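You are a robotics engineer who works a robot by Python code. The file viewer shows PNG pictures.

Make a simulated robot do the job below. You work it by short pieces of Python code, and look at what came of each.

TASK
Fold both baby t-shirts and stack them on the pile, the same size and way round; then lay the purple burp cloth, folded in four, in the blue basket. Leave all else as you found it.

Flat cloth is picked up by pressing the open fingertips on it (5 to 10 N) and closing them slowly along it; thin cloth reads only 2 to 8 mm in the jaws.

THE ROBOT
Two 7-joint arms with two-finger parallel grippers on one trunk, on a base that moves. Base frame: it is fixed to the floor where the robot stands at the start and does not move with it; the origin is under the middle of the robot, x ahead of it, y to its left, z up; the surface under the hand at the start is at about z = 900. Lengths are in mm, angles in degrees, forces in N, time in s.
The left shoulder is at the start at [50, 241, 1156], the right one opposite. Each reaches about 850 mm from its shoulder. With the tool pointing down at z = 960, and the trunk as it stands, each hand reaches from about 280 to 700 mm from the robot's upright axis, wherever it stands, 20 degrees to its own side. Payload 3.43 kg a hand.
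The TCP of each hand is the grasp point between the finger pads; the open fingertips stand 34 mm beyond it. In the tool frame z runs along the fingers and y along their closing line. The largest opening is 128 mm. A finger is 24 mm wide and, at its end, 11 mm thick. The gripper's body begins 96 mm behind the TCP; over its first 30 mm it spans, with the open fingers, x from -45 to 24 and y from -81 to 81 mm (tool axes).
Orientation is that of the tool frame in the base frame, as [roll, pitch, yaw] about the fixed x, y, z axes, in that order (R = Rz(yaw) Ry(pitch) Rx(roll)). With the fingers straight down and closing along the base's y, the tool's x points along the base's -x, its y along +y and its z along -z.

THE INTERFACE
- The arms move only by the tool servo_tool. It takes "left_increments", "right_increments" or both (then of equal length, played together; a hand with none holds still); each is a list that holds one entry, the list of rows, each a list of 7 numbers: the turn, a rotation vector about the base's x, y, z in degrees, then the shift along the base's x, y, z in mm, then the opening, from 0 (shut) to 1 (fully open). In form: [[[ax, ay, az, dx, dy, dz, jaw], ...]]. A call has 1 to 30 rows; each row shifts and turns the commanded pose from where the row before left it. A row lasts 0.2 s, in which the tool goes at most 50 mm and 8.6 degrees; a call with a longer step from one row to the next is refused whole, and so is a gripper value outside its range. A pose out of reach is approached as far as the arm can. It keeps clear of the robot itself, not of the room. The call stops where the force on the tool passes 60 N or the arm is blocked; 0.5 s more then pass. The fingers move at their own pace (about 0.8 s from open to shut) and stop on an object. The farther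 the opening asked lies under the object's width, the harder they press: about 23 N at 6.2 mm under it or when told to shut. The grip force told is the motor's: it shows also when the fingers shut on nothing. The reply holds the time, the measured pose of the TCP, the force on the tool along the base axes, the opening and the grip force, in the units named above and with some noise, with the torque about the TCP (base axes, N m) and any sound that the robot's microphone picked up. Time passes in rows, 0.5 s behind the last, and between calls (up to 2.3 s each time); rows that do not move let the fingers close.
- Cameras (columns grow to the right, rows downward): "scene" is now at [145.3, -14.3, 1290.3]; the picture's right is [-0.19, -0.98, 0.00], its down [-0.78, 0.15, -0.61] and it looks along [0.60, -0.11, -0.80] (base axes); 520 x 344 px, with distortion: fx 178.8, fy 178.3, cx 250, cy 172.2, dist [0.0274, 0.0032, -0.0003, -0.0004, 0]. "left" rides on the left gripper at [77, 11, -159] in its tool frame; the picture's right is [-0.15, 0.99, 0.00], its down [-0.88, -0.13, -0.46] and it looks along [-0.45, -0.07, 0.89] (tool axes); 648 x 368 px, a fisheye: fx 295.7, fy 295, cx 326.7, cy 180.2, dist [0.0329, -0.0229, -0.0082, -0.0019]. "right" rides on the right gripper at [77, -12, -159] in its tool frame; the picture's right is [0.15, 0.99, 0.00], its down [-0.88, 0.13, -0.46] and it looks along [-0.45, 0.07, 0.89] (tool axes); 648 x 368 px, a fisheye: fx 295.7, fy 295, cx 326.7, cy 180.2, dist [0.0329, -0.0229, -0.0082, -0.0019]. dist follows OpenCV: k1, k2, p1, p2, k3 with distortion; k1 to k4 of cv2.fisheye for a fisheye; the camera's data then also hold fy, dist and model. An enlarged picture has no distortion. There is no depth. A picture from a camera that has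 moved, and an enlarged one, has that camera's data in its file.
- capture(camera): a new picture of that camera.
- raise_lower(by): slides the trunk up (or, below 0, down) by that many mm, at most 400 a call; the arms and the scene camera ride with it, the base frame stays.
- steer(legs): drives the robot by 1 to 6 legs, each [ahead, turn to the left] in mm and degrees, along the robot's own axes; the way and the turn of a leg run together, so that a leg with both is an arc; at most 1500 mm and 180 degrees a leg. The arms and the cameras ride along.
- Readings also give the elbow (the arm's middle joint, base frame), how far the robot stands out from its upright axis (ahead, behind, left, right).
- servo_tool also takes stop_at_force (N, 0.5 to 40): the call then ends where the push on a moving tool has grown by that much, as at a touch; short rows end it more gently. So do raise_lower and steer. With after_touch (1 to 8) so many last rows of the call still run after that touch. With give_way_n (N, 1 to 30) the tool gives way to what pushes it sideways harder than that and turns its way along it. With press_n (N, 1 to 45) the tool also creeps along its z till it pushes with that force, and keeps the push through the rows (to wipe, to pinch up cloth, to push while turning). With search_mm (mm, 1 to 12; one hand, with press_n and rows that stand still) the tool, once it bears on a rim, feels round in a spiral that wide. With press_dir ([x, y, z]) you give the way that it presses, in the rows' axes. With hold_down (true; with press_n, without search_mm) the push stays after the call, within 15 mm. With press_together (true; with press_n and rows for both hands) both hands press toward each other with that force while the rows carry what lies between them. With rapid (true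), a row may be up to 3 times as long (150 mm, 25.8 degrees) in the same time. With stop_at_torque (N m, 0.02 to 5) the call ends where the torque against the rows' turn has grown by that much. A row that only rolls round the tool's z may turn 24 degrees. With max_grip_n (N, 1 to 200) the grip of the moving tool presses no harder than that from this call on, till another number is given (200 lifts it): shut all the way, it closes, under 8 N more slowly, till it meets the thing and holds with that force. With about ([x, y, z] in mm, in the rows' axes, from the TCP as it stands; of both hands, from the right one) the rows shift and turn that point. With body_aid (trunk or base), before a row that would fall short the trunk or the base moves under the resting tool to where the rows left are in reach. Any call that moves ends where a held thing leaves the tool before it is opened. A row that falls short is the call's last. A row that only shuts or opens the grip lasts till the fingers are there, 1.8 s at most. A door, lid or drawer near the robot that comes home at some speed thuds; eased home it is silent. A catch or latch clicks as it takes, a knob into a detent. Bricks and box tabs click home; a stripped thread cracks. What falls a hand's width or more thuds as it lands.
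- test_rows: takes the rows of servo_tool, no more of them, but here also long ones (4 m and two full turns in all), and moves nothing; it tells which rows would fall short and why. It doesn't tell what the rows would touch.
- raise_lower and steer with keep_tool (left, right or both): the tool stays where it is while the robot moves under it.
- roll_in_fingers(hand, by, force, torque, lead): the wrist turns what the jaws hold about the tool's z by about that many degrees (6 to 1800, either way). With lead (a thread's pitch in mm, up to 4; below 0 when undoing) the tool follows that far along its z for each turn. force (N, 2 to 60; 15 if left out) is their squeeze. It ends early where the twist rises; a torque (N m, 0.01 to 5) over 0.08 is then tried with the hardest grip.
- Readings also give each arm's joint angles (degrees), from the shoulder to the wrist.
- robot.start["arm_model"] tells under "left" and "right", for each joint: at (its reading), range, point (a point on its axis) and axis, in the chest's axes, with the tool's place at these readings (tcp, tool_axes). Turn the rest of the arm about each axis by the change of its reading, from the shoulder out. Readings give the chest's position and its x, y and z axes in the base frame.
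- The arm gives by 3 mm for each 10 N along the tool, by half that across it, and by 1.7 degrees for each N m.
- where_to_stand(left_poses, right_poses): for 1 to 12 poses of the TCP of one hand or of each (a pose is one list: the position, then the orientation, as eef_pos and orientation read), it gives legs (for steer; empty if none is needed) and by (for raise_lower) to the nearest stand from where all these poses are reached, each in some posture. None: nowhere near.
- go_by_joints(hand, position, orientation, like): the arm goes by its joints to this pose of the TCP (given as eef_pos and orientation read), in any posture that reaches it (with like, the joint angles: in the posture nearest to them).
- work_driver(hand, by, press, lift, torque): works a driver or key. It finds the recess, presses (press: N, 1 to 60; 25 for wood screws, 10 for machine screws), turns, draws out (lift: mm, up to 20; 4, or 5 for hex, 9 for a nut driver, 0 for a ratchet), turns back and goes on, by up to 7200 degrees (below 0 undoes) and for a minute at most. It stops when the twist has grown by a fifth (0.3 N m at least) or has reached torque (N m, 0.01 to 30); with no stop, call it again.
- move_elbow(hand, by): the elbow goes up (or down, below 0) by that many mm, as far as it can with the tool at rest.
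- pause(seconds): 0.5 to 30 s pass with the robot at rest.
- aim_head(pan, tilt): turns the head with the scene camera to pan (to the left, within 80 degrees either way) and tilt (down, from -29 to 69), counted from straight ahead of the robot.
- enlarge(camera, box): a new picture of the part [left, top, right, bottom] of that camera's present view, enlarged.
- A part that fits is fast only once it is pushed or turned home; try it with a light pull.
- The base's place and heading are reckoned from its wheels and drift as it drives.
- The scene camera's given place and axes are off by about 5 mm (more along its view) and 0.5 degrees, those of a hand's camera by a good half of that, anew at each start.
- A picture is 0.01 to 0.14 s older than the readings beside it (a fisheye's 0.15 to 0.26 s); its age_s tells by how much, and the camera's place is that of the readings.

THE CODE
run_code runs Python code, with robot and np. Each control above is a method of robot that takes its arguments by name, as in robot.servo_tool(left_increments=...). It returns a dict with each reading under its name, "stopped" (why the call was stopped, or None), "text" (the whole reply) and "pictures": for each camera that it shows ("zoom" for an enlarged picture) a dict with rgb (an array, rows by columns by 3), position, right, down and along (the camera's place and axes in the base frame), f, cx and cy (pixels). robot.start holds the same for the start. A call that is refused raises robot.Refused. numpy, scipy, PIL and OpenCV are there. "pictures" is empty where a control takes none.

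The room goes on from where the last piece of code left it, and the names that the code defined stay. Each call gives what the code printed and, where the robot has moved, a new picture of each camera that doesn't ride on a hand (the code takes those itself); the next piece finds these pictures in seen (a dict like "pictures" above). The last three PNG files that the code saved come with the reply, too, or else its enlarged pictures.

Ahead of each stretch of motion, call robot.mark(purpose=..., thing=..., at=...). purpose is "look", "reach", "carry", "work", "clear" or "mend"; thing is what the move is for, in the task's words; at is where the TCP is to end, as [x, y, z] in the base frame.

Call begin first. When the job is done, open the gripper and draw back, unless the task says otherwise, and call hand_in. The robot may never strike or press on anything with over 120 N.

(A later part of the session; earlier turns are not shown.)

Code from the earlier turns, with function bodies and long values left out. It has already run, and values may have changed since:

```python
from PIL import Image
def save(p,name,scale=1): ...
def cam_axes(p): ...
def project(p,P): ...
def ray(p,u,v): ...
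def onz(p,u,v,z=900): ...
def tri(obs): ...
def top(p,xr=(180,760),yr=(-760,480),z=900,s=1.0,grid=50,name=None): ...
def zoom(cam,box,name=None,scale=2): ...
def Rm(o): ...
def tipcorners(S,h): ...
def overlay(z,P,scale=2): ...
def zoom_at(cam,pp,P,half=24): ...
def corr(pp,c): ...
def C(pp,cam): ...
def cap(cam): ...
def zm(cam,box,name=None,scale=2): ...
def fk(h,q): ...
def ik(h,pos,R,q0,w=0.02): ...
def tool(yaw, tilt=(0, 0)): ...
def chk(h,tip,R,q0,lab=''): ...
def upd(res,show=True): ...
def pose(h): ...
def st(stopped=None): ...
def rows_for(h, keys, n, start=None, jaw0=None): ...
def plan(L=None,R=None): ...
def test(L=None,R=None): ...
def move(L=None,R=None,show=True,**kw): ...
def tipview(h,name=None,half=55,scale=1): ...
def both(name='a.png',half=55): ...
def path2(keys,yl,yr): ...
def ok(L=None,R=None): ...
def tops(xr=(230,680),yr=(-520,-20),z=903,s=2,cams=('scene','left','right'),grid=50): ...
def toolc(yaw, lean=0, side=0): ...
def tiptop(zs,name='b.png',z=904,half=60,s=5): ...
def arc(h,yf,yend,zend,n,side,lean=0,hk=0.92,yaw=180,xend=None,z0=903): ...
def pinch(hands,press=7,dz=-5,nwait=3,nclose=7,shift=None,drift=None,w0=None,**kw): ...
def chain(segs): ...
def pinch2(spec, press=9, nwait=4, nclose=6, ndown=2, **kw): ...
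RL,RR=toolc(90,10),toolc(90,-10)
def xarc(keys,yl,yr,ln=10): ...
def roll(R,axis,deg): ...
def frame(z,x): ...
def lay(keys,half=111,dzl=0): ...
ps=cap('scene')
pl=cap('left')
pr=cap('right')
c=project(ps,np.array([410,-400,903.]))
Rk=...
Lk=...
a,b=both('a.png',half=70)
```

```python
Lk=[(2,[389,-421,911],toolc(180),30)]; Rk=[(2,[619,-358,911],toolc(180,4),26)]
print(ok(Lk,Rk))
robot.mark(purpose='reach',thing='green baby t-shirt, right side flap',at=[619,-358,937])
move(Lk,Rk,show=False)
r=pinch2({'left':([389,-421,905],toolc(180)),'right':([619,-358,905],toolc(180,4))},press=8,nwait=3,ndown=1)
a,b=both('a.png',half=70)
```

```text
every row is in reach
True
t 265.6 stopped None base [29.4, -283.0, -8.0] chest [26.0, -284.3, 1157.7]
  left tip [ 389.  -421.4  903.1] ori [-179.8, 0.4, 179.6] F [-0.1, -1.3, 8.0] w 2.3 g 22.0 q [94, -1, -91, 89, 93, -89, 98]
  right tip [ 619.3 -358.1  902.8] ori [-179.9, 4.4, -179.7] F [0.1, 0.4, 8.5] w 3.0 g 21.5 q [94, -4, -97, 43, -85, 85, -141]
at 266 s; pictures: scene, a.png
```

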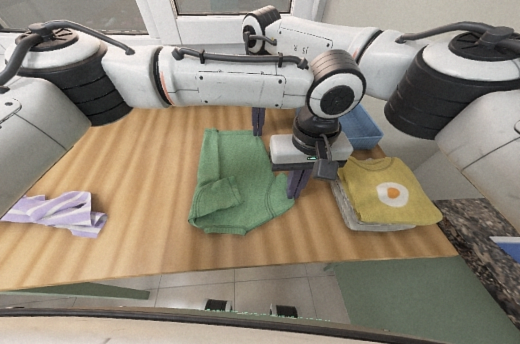

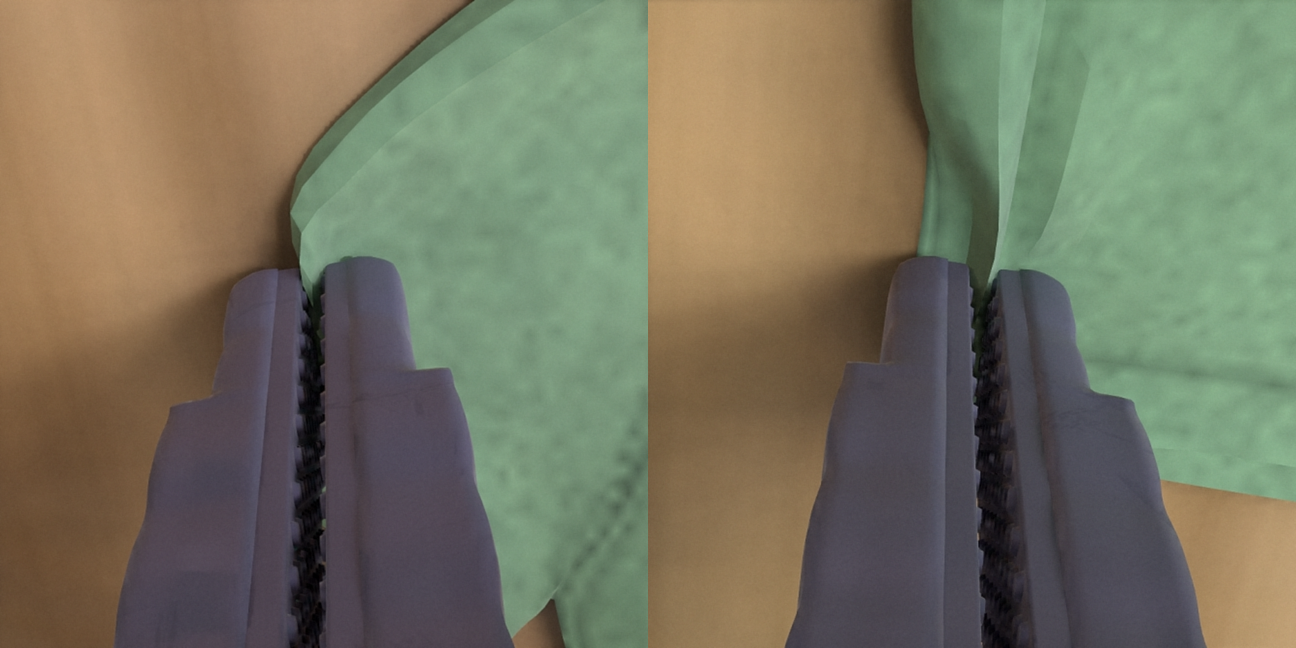

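```python
Lk=[(4,[389,-400,962],toolc(180,0,-5),0),(8,[389,-338,988],toolc(180,0,-11),0),(12,[389,-275,965],toolc(180,0,-17),0),(15,[389,-246,924],toolc(180,0,-22),0)]
Rk=[(4,[619,-354,925],toolc(180,5,-2),0),(8,[619,-337,937],toolc(180,6,-5),0),(12,[619,-314,931],toolc(180,7,-7),0),(15,[619,-301,918],toolc(180,8,-9),0)]
if ok(Lk,Rk):
    robot.mark(purpose='work',thing='green baby t-shirt, right side flap',at=[615,-305,951])
    r=move(Lk,Rk)
    P=tops(xr=(260,700),yr=(-450,-120),s=2)
```

```text
right hand would fall short: row 13, 14, 15 (row 13: the arm would meet the robot's body; short by 6.0 mm and 1.0 degrees; no clear posture reaches the last pose from here; it does with the base 100.0 mm ahead and 0.0 to the left and the trunk moved by -150.0; it does with the tool turned by [30.0, 0.0, 4.0] degrees about the base axes; with body_aid the robot looks for a place from which the rows are in reach)
at 266 s; pictures: scene
```

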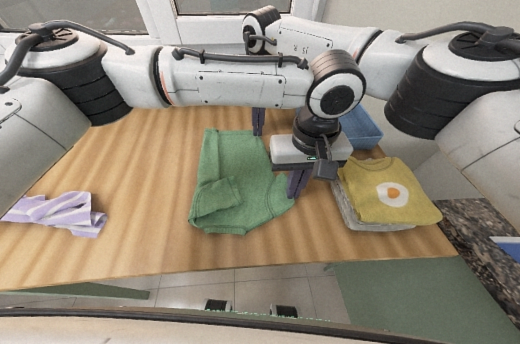

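```python
robot.mark(purpose='work',thing='green baby t-shirt, right side flap',at=[615,-305,951])
r=move(Lk,Rk)
P=tops(xr=(260,700),yr=(-450,-120),s=2)
```

```text
t 268.6 stopped None base [29.4, -282.9, -8.0] chest [27.0, -284.1, 1157.2]
  left tip [ 389.2 -262.   948.8] ori [-161.2, -0.7, 179.9] F [0.4, -0.2, 1.1] w 2.3 g 22.3 q [88, 45, -77, 126, 96, -81, 89]
  right tip [ 618.5 -313.4  925.9] ori [-173.1, 6.5, 179.7] F [0.9, -0.4, -0.3] w 3.0 g 20.9 q [97, -18, -99, 30, -87, 90, -140]
at 269 s; pictures: scene, a.png, b.png, c.png
```

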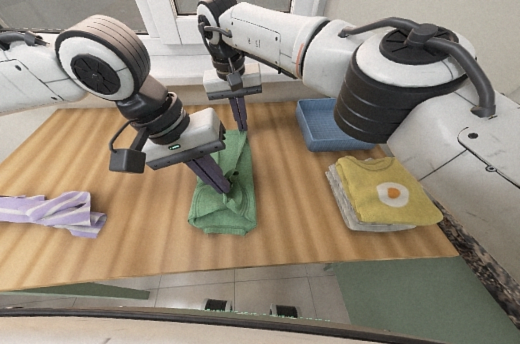

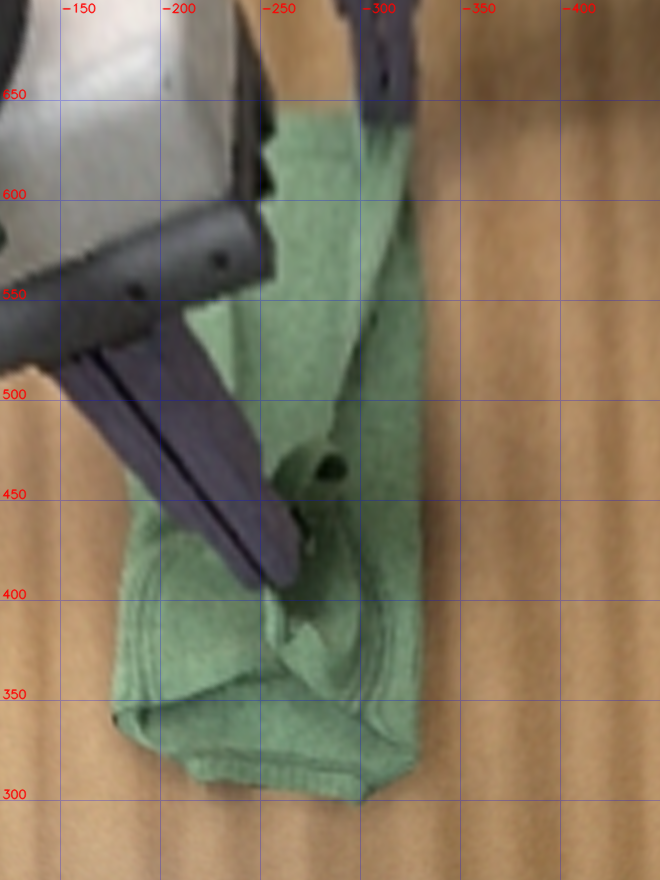

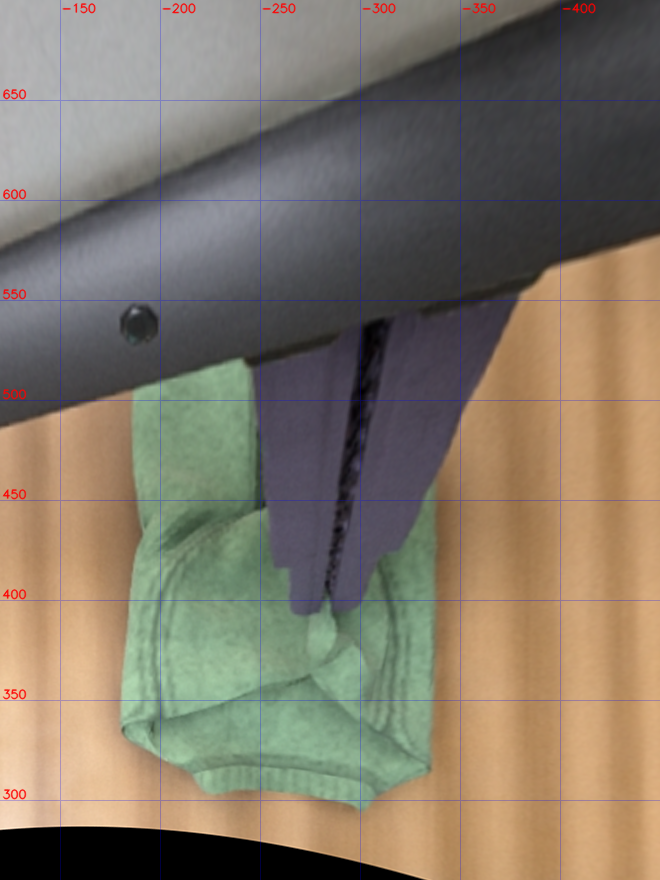

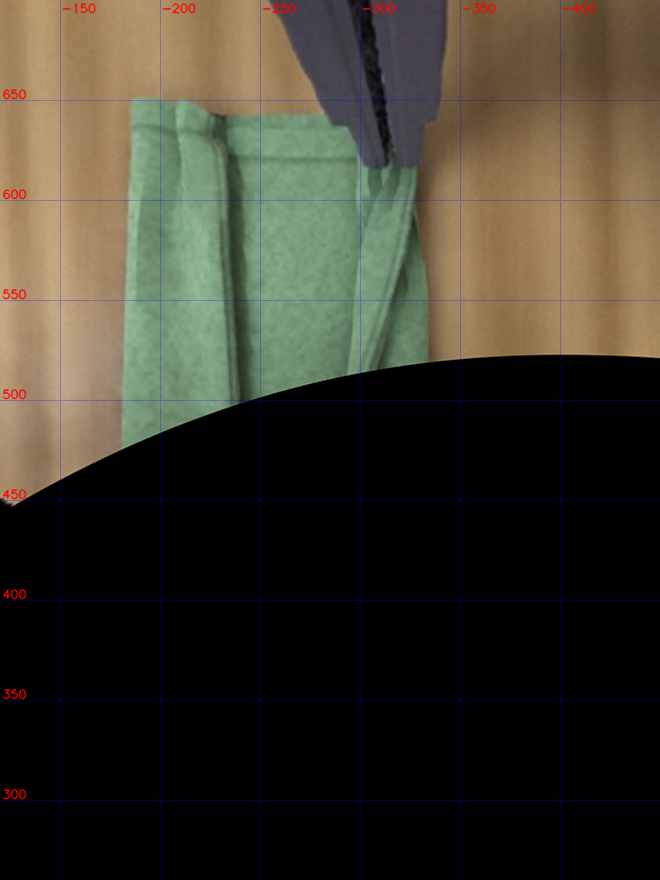

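```python
print(r['text'])
a,b=both('a.png',half=80)
pr=cap('right'); save(pr,'b.png',1.5)
ps=cap('scene'); c=project(ps,np.array([480,-260,903.])); zm('scene',[c[0]-70,c[1]-70,c[0]+70,c[1]+75],'c.png',1.5)
```

```text
t: 268.6
left_eef_pos: [389.6, -251.0, 981.0]
left_orientation: [-161.2, -0.7, 179.9]
left_force: [0.4, -0.2, 1.1]
left_moment: [-0.03, -0.17, 0.03]
left_width: 2.3
left_grasp_force: 22.3
left_joint angles: [87.6, 45.0, -77.4, 126.1, 96.1, -81.1, 89.1]
left_elbow: [368.0, 119.0, 1152.0]
right_eef_pos: [614.7, -309.3, 959.4]
right_orientation: [-173.1, 6.5, 179.7]
right_force: [0.9, -0.4, -0.3]
right_moment: [0.16, 0.2, 0.39]
right_width: 3.0
right_grasp_force: 20.9
right_joint angles: [96.6, -17.8, -98.9, 29.9, -86.9, 89.5, -139.9]
right_elbow: [344.0, -457.0, 1187.0]
right hand out of reach, approached as far as the arm can: row 13 (row 13: the arm would meet the robot's body; short by 6.0 mm and 1.0 degrees)
left joints allow a turn about the tool's z of: [260.0, -80.0]
right joints allow a turn about the tool's z of: [220.0, -30.0]
trunk travel left (down, up): [-329.0, 72.0]
robot x, y, heading: [29.4, -282.9, -8.0]
stands out: [620.0, 280.0, 510.0, 300.0]
chest position: [27.0, -284.1, 1157.2]
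chest axes: [[0.9907, -0.1361, 0.0001], [0.1361, 0.9907, -0.0005], [0.0, 0.0005, 1.0]]
head pan, tilt: [4.0, 52.7]
at 269 s; pictures: a.png, b.png, c.png
```

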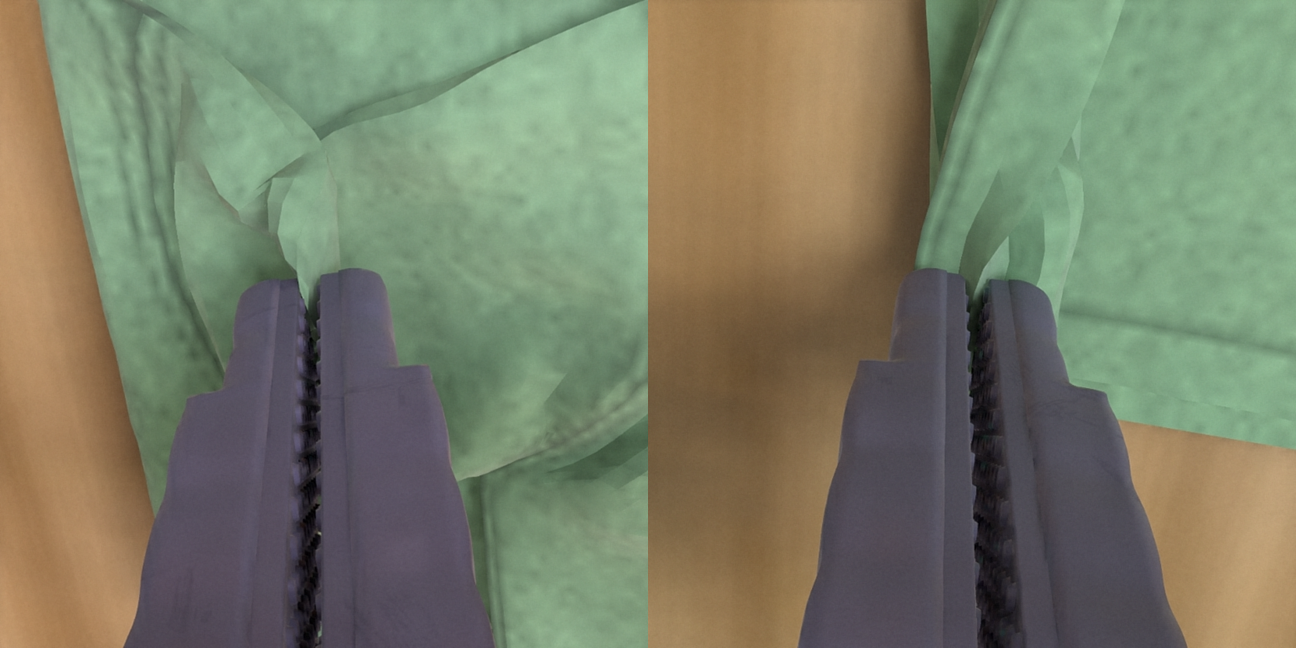

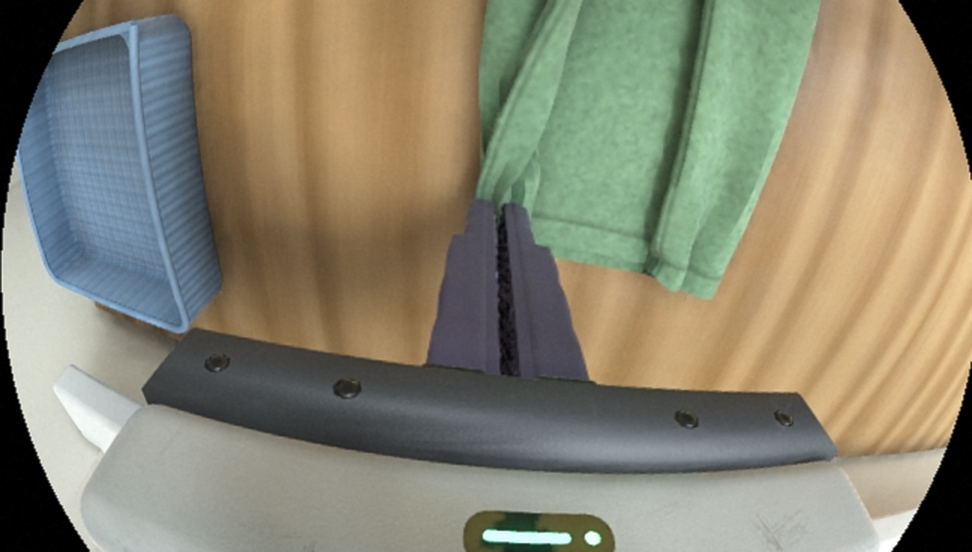

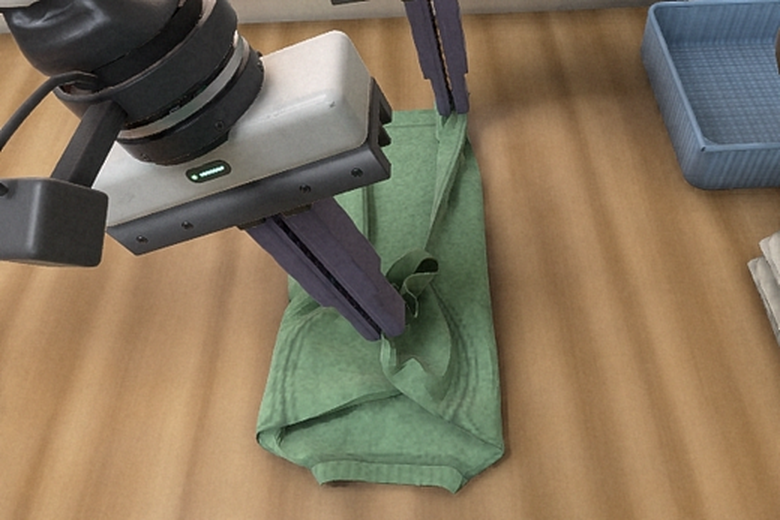

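```python
Lk=[(3,[386,-240,940],toolc(180,0,-21),0),(6,[384,-222,924],toolc(180,0,-24),0)]
Rk=[(3,[619,-308,922],toolc(180,7,-2),0),(6,[619,-303,917],toolc(180,7,2),0)]
print(ok(Lk,Rk))
chain([{'right':([619,-303,917],toolc(180,7,2))},{'right':([619,-265,917],toolc(180,7,10))},{'right':([619,-262,960],toolc(180,7,10))}]);
```

```text
every row is in reach
True
every row is in reach
at 269 s; pictures: scene
```

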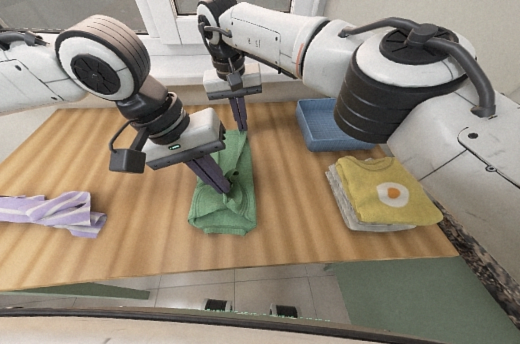

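```python
robot.mark(purpose='work',thing='green baby t-shirt, right side flap',at=[615,-304,951])
r=move(Lk,Rk)
ps=cap('scene'); c=project(ps,np.array([480,-260,903.])); z=zm('scene',[c[0]-70,c[1]-70,c[0]+70,c[1]+75],'c.png',1.5)
top(z,xr=(270,680),yr=(-400,-120),z=906,s=2.2,name='a.png')
pr=cap('right'); top(pr,xr=(480,700),yr=(-400,-120),z=906,s=2.2,name='b.png')
```

```text
t 270.3 stopped None base [29.4, -283.0, -8.0] chest [26.9, -284.5, 1157.2]
  left tip [ 384.3 -223.   924.1] ori [-156.0, 0.0, 179.9] F [-0.9, -0.9, 1.6] w 2.3 g 22.4 q [81, 59, -77, 133, 94, -74, 80]
  right tip [ 619.2 -304.   917.5] ori [178.0, 7.3, -179.6] F [0.3, -0.7, 0.5] w 3.0 g 22.0 q [95, -9, -96, 42, -85, 83, -137]
at 270 s; pictures: scene, c.png, a.png, b.png
```

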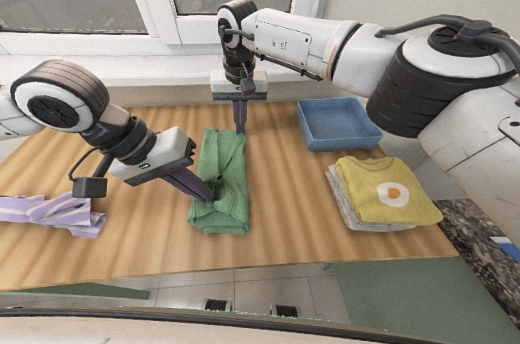

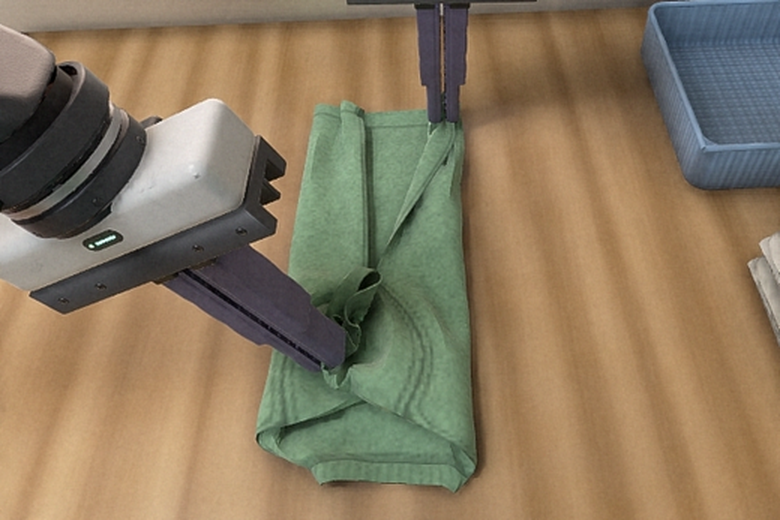

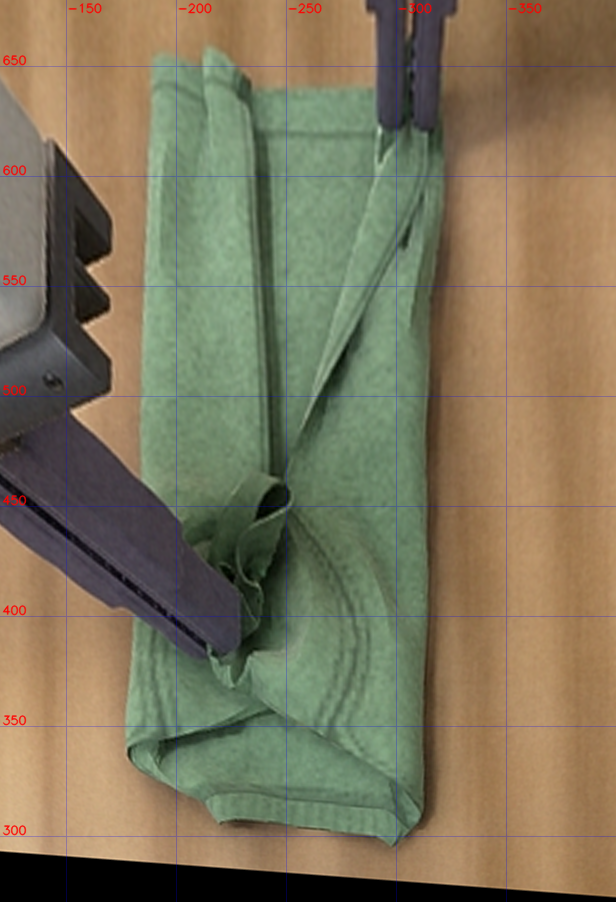

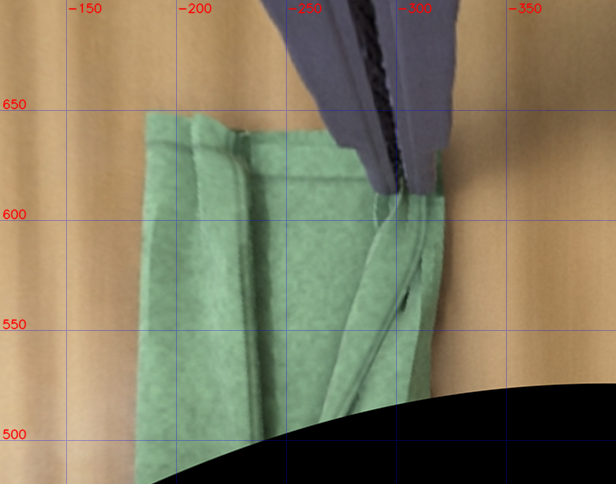

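```python
Lk=[(3,[386,-240,936],toolc(180,0,-22),0),(7,[388,-258,929],toolc(180,0,-22),0)]
Rk=[(3,[619,-312,922],toolc(180,7,1),0),(7,[619,-321,920],toolc(180,7,0),0)]
robot.mark(purpose='mend',thing='green baby t-shirt, width of the fold',at=[615,-321,954])
r=move(Lk,Rk)
ps=cap('scene'); c=project(ps,np.array([480,-260,903.])); z=zm('scene',[c[0]-70,c[1]-70,c[0]+70,c[1]+75],'c.png',1.5)
top(z,xr=(270,680),yr=(-400,-120),z=906,s=2.2,name='a.png')
pr=cap('right'); top(pr,xr=(480,700),yr=(-400,-120),z=906,s=2.2,name='b.png')
```

```text
t 272.3 stopped None base [29.4, -282.9, -8.0] chest [27.0, -284.5, 1156.8]
  left tip [ 388.1 -257.1  929. ] ori [-158.1, 0.2, -179.6] F [-0.5, -0.7, 3.2] w 2.3 g 22.4 q [84, 50, -79, 129, 92, -76, 88]
  right tip [ 619.1 -320.   919.5] ori [-179.8, 7.1, 179.8] F [0.8, 0.9, 0.6] w 3.0 g 21.7 q [96, -8, -96, 43, -86, 84, -137]
at 272 s; pictures: scene, c.png, a.png, b.png
```

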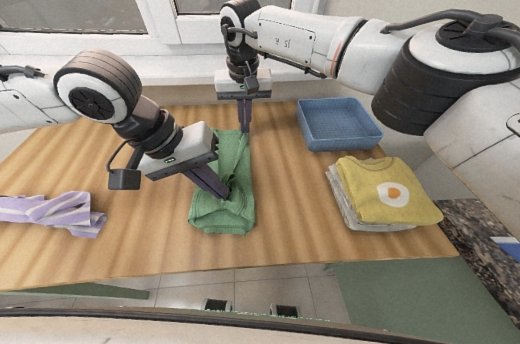

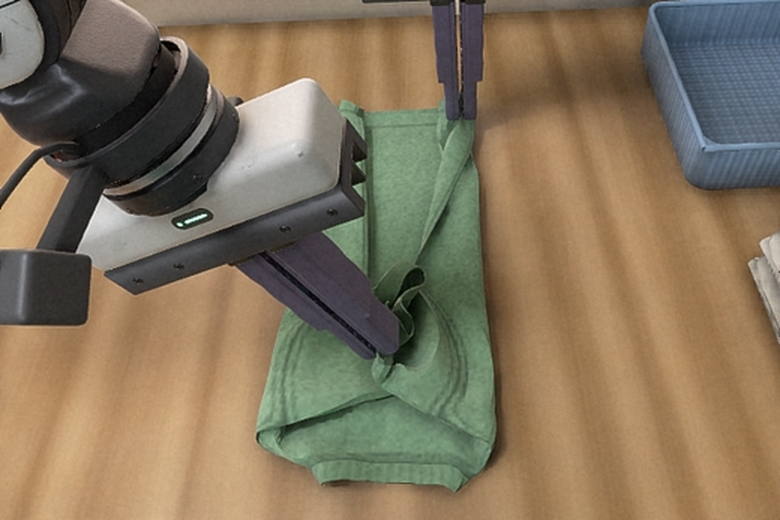

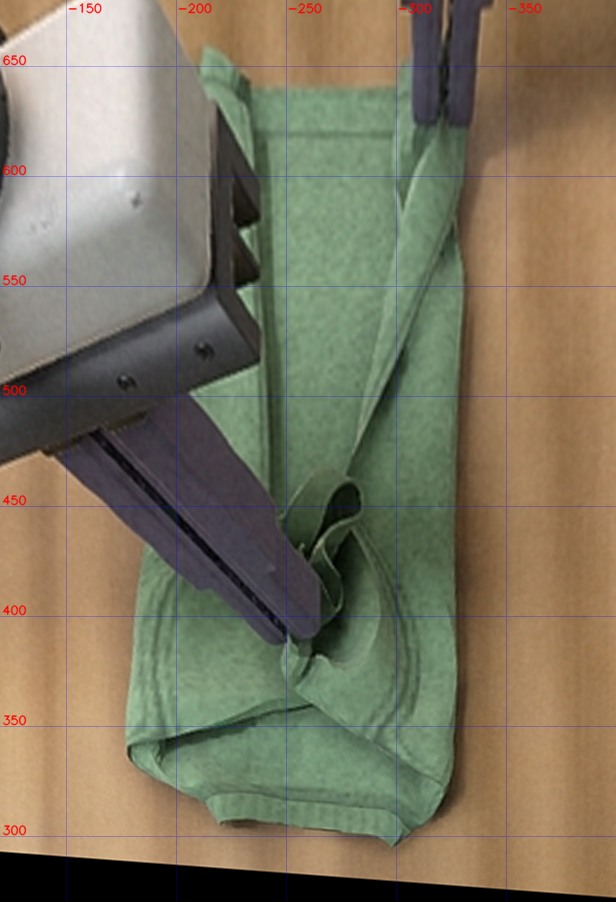

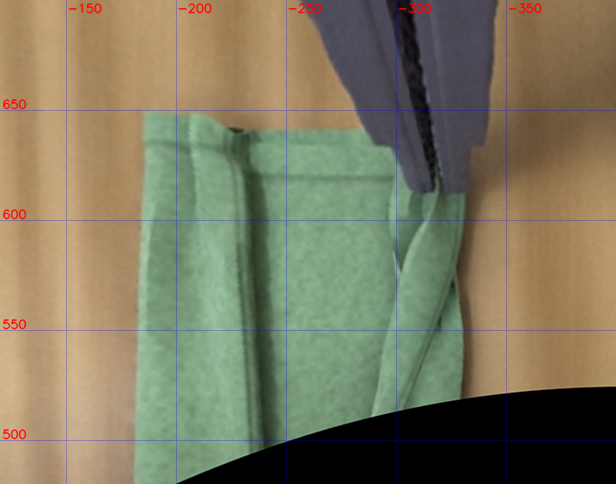

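```python
Lk=[(2,[388,-255,930],toolc(180,0,-22),10),(4,[388,-242,931],toolc(180,0,-21),18),(7,[390,-215,936],toolc(180,0,-18),18),(10,[410,-185,975],toolc(170,2,-12),24),(16,[520,-170,1000],toolc(128,7,-4),32),(22,[605,-192,975],RL,32)]
Rk=[(2,[619,-319,919],toolc(180,7,0),10),(4,[619,-308,918],toolc(180,7,3),18),(7,[619,-282,918],toolc(180,7,8),18),(10,[617,-285,958],toolc(172,6,8),24),(16,[612,-325,985],toolc(130,-3,6),32),(22,[610,-320,975],RR,32)]
print(ok(Lk,Rk))
```

```text
every row is in reach
True
at 272 s; pictures: scene
```

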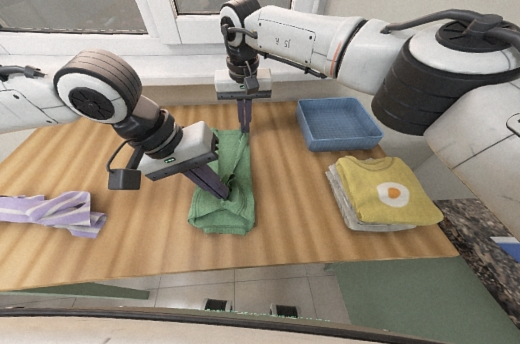

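```python
robot.mark(purpose='clear',thing='green baby t-shirt',at=[615,-285,992])
r=move(Lk[:4],Rk[:4])
ps=cap('scene'); c=project(ps,np.array([480,-260,903.])); z=zm('scene',[c[0]-70,c[1]-70,c[0]+70,c[1]+75],'c.png',1.5)
top(z,xr=(270,680),yr=(-400,-120),z=906,s=2.2,name='a.png')
pr=cap('right'); pl=cap('left'); Image.fromarray(np.vstack([pl['rgb'],pr['rgb']]).astype(np.uint8)).resize((972,1104),Image.LANCZOS).save('b.png')
```

```text
t 274.8 stopped None base [29.4, -283.0, -8.0] chest [27.0, -284.6, 1156.8]
  left tip [ 409.8 -185.5  975.1] ori [-168.1, 1.8, 169.7] F [-1.7, -0.7, 1.3] w 24.4 g 0.1 q [92, 53, -75, 124, 103, -91, 70]
  right tip [ 617.  -285.3  958. ] ori [171.8, 5.8, 172.0] F [0.7, 0.0, -2.9] w 24.8 g 0.1 q [98, -8, -92, 41, -82, 84, -130]
at 275 s; pictures: scene, c.png, a.png, b.png
```

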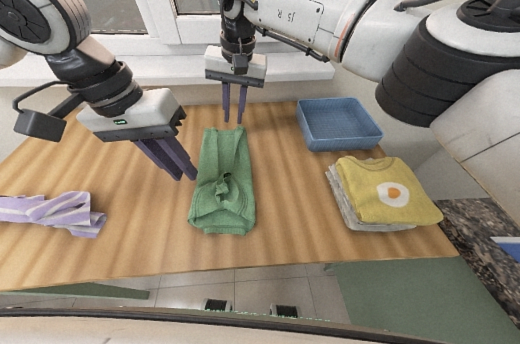

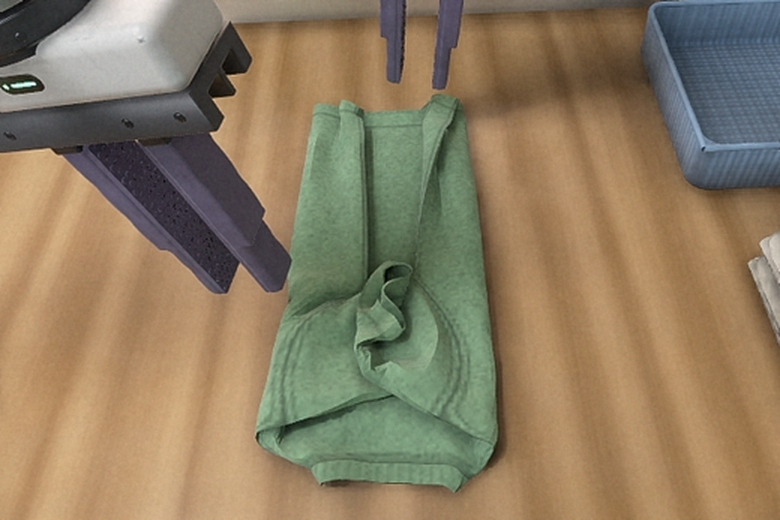

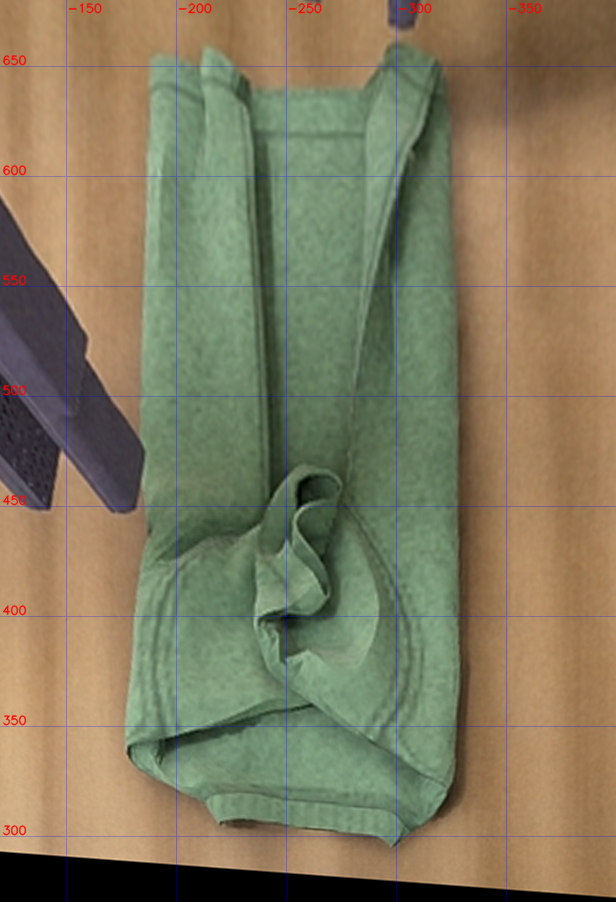

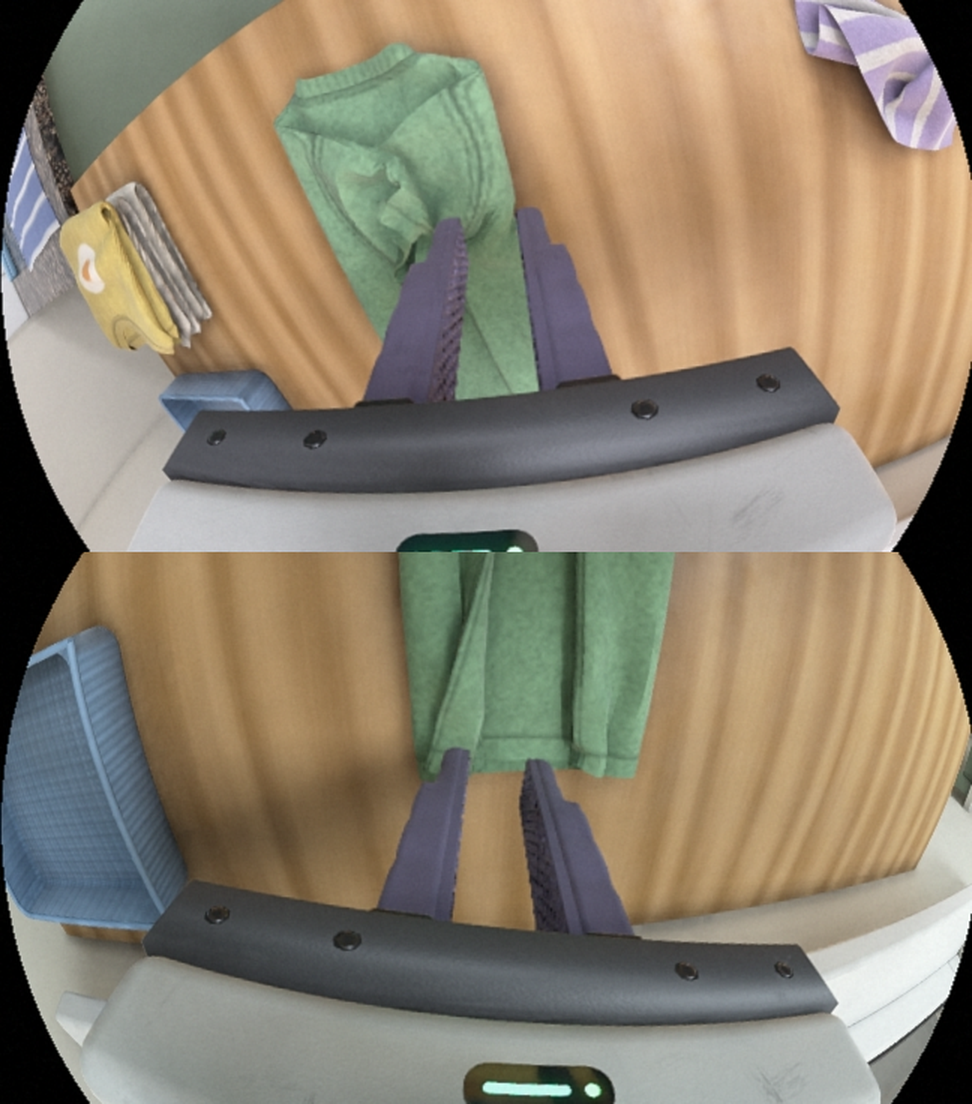

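```python
c=project(ps,np.array([410,-260,915.])); zs=zm('scene',[c[0]-30,c[1]-30,c[0]+30,c[1]+30],'a.png',1.8)
c=project(pl,np.array([400,-260,915.])); zl=zm('left',[c[0]-60,c[1]-60,c[0]+60,c[1]+60],'b.png',1.5)
c=project(pr,np.array([590,-290,910.])); zr=zm('right',[c[0]-75,max(0,c[1]-85),c[0]+75,c[1]+65],'c.png',1.5)
```

```text
at 275 s; pictures: a.png, b.png, c.png
```

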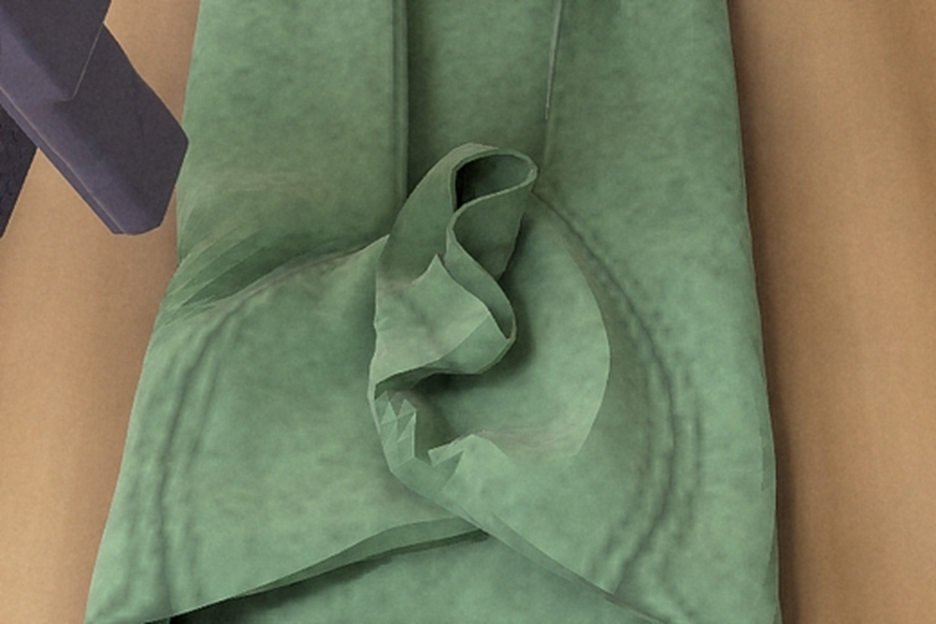

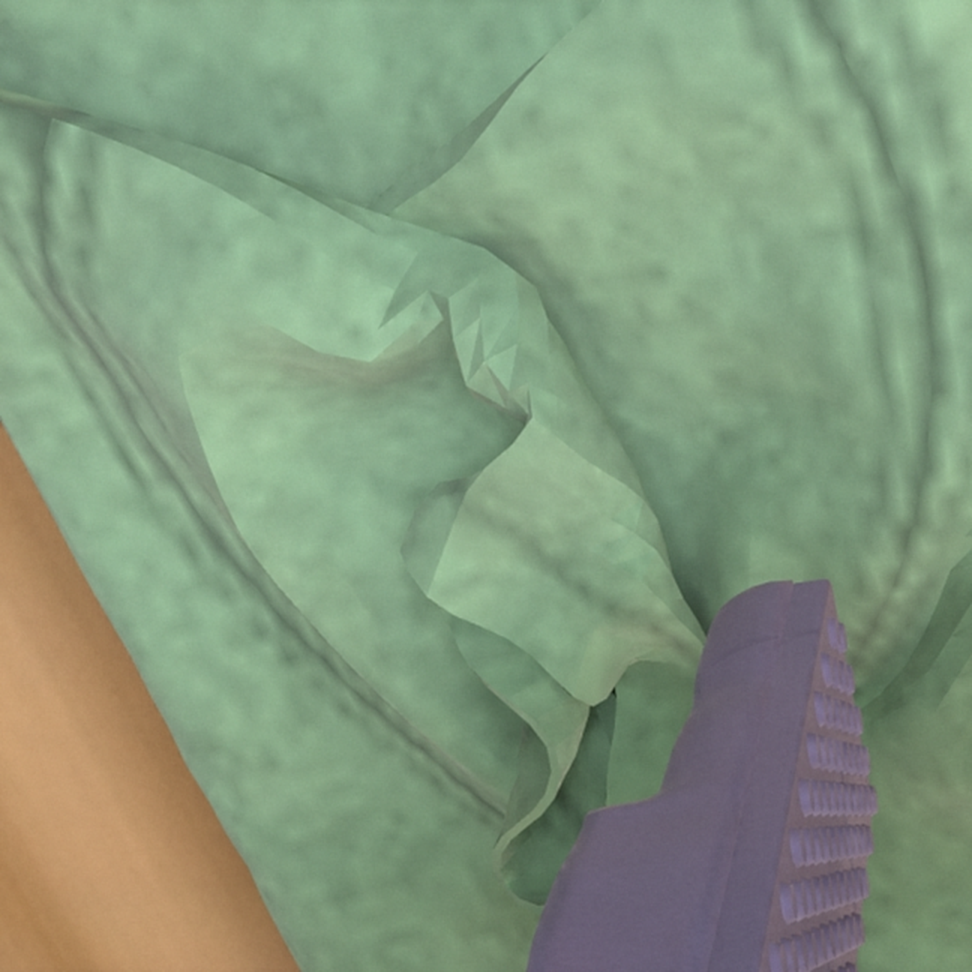

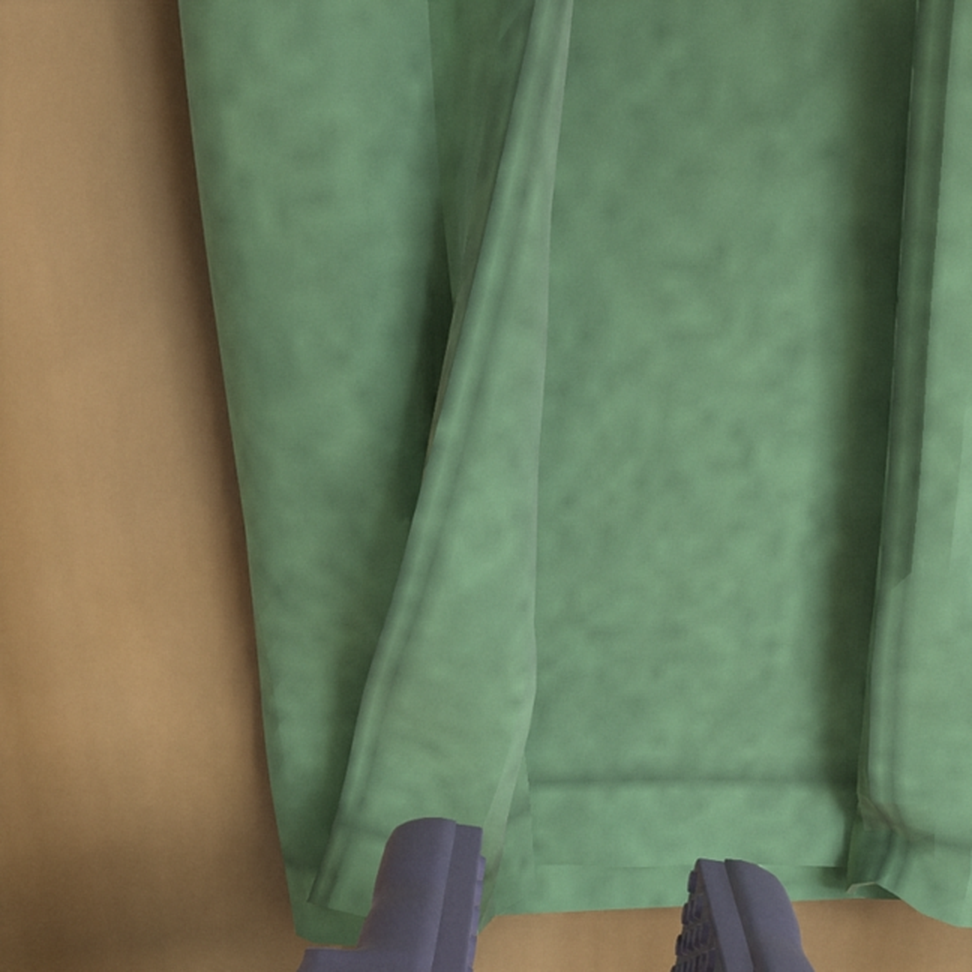

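```python
for n,o in {'cuffpeak':[(zs,437/1.8,255/1.8),(zl,595/1.5,705/1.5)],
 'cuff mid':[(zs,507/1.8,345/1.8),(zl,430/1.5,595/1.5)],
 'cuff under':[(zs,533/1.8,165/1.8),(zl,497/1.5,860/1.5)],
 'pinch bump':[(zs,430/1.8,452/1.8),(zl,433/1.5,293/1.5)],
 'neck':[(zs,377/1.8,388/1.8),(zl,530/1.5,418/1.5)],
 'ridge':[(zs,578/1.8,452/1.8),(zl,185/1.5,355/1.5)],
 'cross':[(zs,485/1.8,532/1.8),(zl,380/1.5,208/1.5)],
 }.items(): 
    X,e=tri(o); print(n,X.round(1),np.round(e,1))
c=project(ps,np.array([600,-290,910.])); zs2=zm('scene',[c[0]-22,c[1]-22,c[0]+22,c[1]+22],'a.png',1.8)
```

```text
cuffpeak [ 421.5 -254.2  926.5] [0.8 0.8]
cuff mid [ 401.3 -270.7  921.8] [3.1 3.1]
cuff under [ 440.2 -276.5  930.7] [1.5 1.5]
pinch bump [ 369.1 -252.9  925.1] [1. 1.]
neck [ 383.2 -242.7  932.7] [0.6 0.6]
ridge [ 366.1 -285.5  927.7] [0.2 0.2]
cross [ 358.9 -263.6  907.9] [0.3 0.3]
at 275 s; pictures: a.png
```

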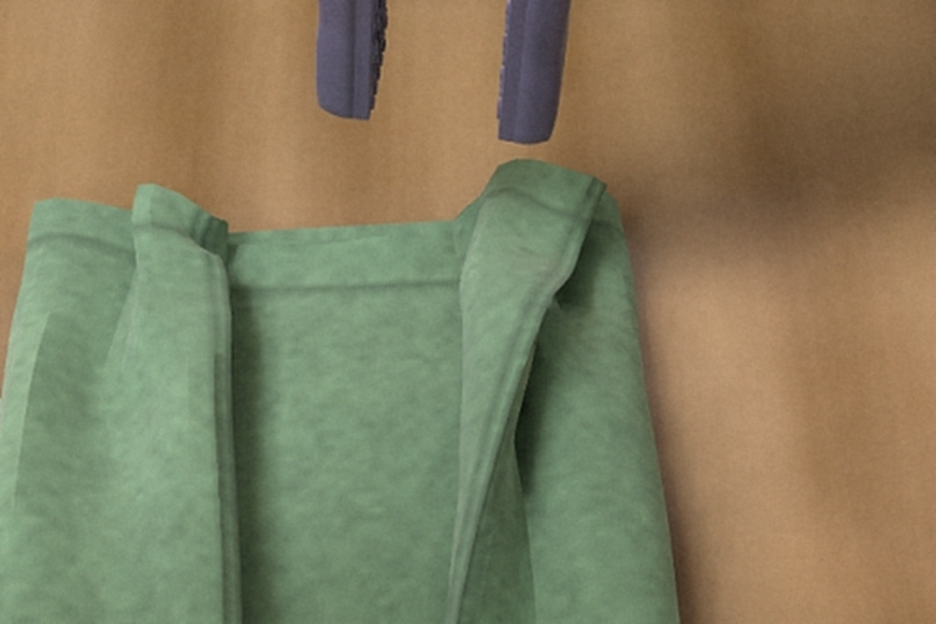

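```python
for n,o in {'tail corner':[(zs2,604/1.8,184/1.8),(zr,312/1.5,900/1.5)],
 'tail kink':[(zs2,572/1.8,272/1.8),(zr,368/1.5,690/1.5)],
 'fold hem corner':[(zs2,620/1.8,205/1.8),(zr,297/1.5,935/1.5)],
 'left flap corner':[(zs2,228/1.8,226/1.8),(zr,850/1.5,888/1.5)],
 }.items(): 
    X,e=tri(o); print(n,X.round(1),np.round(e,1))
for u,v in[(552,300),(520,400),(470,580)]:
    print([onz(zs2,u/1.8,v/1.8,z).round(0) for z in(915,925)])
for u,v in[(368,690),(410,560),(440,400),(480,230),(530,0)]:
    print([onz(zr,u/1.5,v/1.5,z).round(0) for z in(915,925)])
```

```text
tail corner [ 629.1 -319.6  922.7] [0.5 0.5]
tail kink [ 596.2 -310.6  926.2] [1. 1.]
fold hem corner [ 645.  -323.4  903.7] [0.9 0.9]
left flap corner [ 636.6 -234.3  910.6] [0.8 0.8]
[array([ 600., -307.,  915.]), array([ 589., -307.,  925.])]
[array([ 570., -299.,  915.]), array([ 559., -299.,  925.])]
[array([ 519., -287.,  915.]), array([ 510., -288.,  925.])]
[array([ 600., -309.,  915.]), array([ 597., -310.,  925.])]
[array([ 582., -303.,  915.]), array([ 580., -303.,  925.])]
[array([ 562., -298.,  915.]), array([ 560., -299.,  925.])]
[array([ 543., -293.,  915.]), array([ 541., -294.,  925.])]
[array([ 519., -287.,  915.]), array([ 519., -288.,  925.])]
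at 275 s; pictures: none, as the robot has not moved
```

```python
Rk=[(3,[598,-322,948],toolc(175,5,6),6),(6,[592,-328,917],toolc(176,5,6),2),(9,[592,-300,915],toolc(176,5,8),2),(13,[594,-256,912],toolc(176,5,13),2),(16,[598,-262,955],toolc(165,3,11),10),(20,[612,-315,980],toolc(130,-4,5),24),(24,[622,-325,975],RR,32)]
Lk=[(12,[385,-200,985],toolc(150,4,-4),24),(18,[392,-240,985],toolc(130,3,0),24),(24,[412,-298,955],toolc(105,3,0),24)]
print(ok(Lk,Rk))
```

```text
TOO FAST right_increments 18.97149954202346 12.26410227149843
False
at 275 s; pictures: none, as the robot has not moved
```

```python
Rk=[(3,[598,-322,948],toolc(175,5,6),6),(6,[592,-328,917],toolc(176,5,6),2),(9,[592,-300,915],toolc(176,5,8),2),(13,[594,-256,912],toolc(176,5,13),2),(16,[598,-262,955],toolc(163,3,11),10),(22,[612,-315,980],toolc(125,-4,5),24),(28,[622,-325,975],RR,32)]
Lk=[(12,[385,-200,985],toolc(150,4,-4),24),(20,[392,-240,985],toolc(125,3,0),24),(28,[418,-300,950],toolc(100,3,0),24)]
if ok(Lk,Rk):
    robot.mark(purpose='mend',thing='green baby t-shirt, turned-back side edge',at=[594,-264,945])
    r=move(Lk,Rk)
    pl=cap('left'); pr=cap('right'); Image.fromarray(np.vstack([pl['rgb'],pr['rgb']]).astype(np.uint8)).resize((972,1104),Image.LANCZOS).save('b.png')
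    a,b=both('a.png',half=90)
```

```text
every row is in reach
t 281.0 stopped None base [29.4, -282.9, -8.0] chest [27.0, -284.2, 1158.1]
  left tip [ 418.3 -299.8  949.7] ori [-179.9, 3.1, 100.1] F [-1.6, 0.4, 1.0] w 24.4 g 0.1 q [91, 23, -80, 108, 94, -97, 13]
  right tip [ 622.1 -325.   975.1] ori [180.0, -9.8, 90.1] F [-0.6, 0.6, -0.8] w 31.5 g 0.0 q [99, -12, -90, 23, -76, 92, -62]
at 281 s; pictures: scene, b.png, a.png
```

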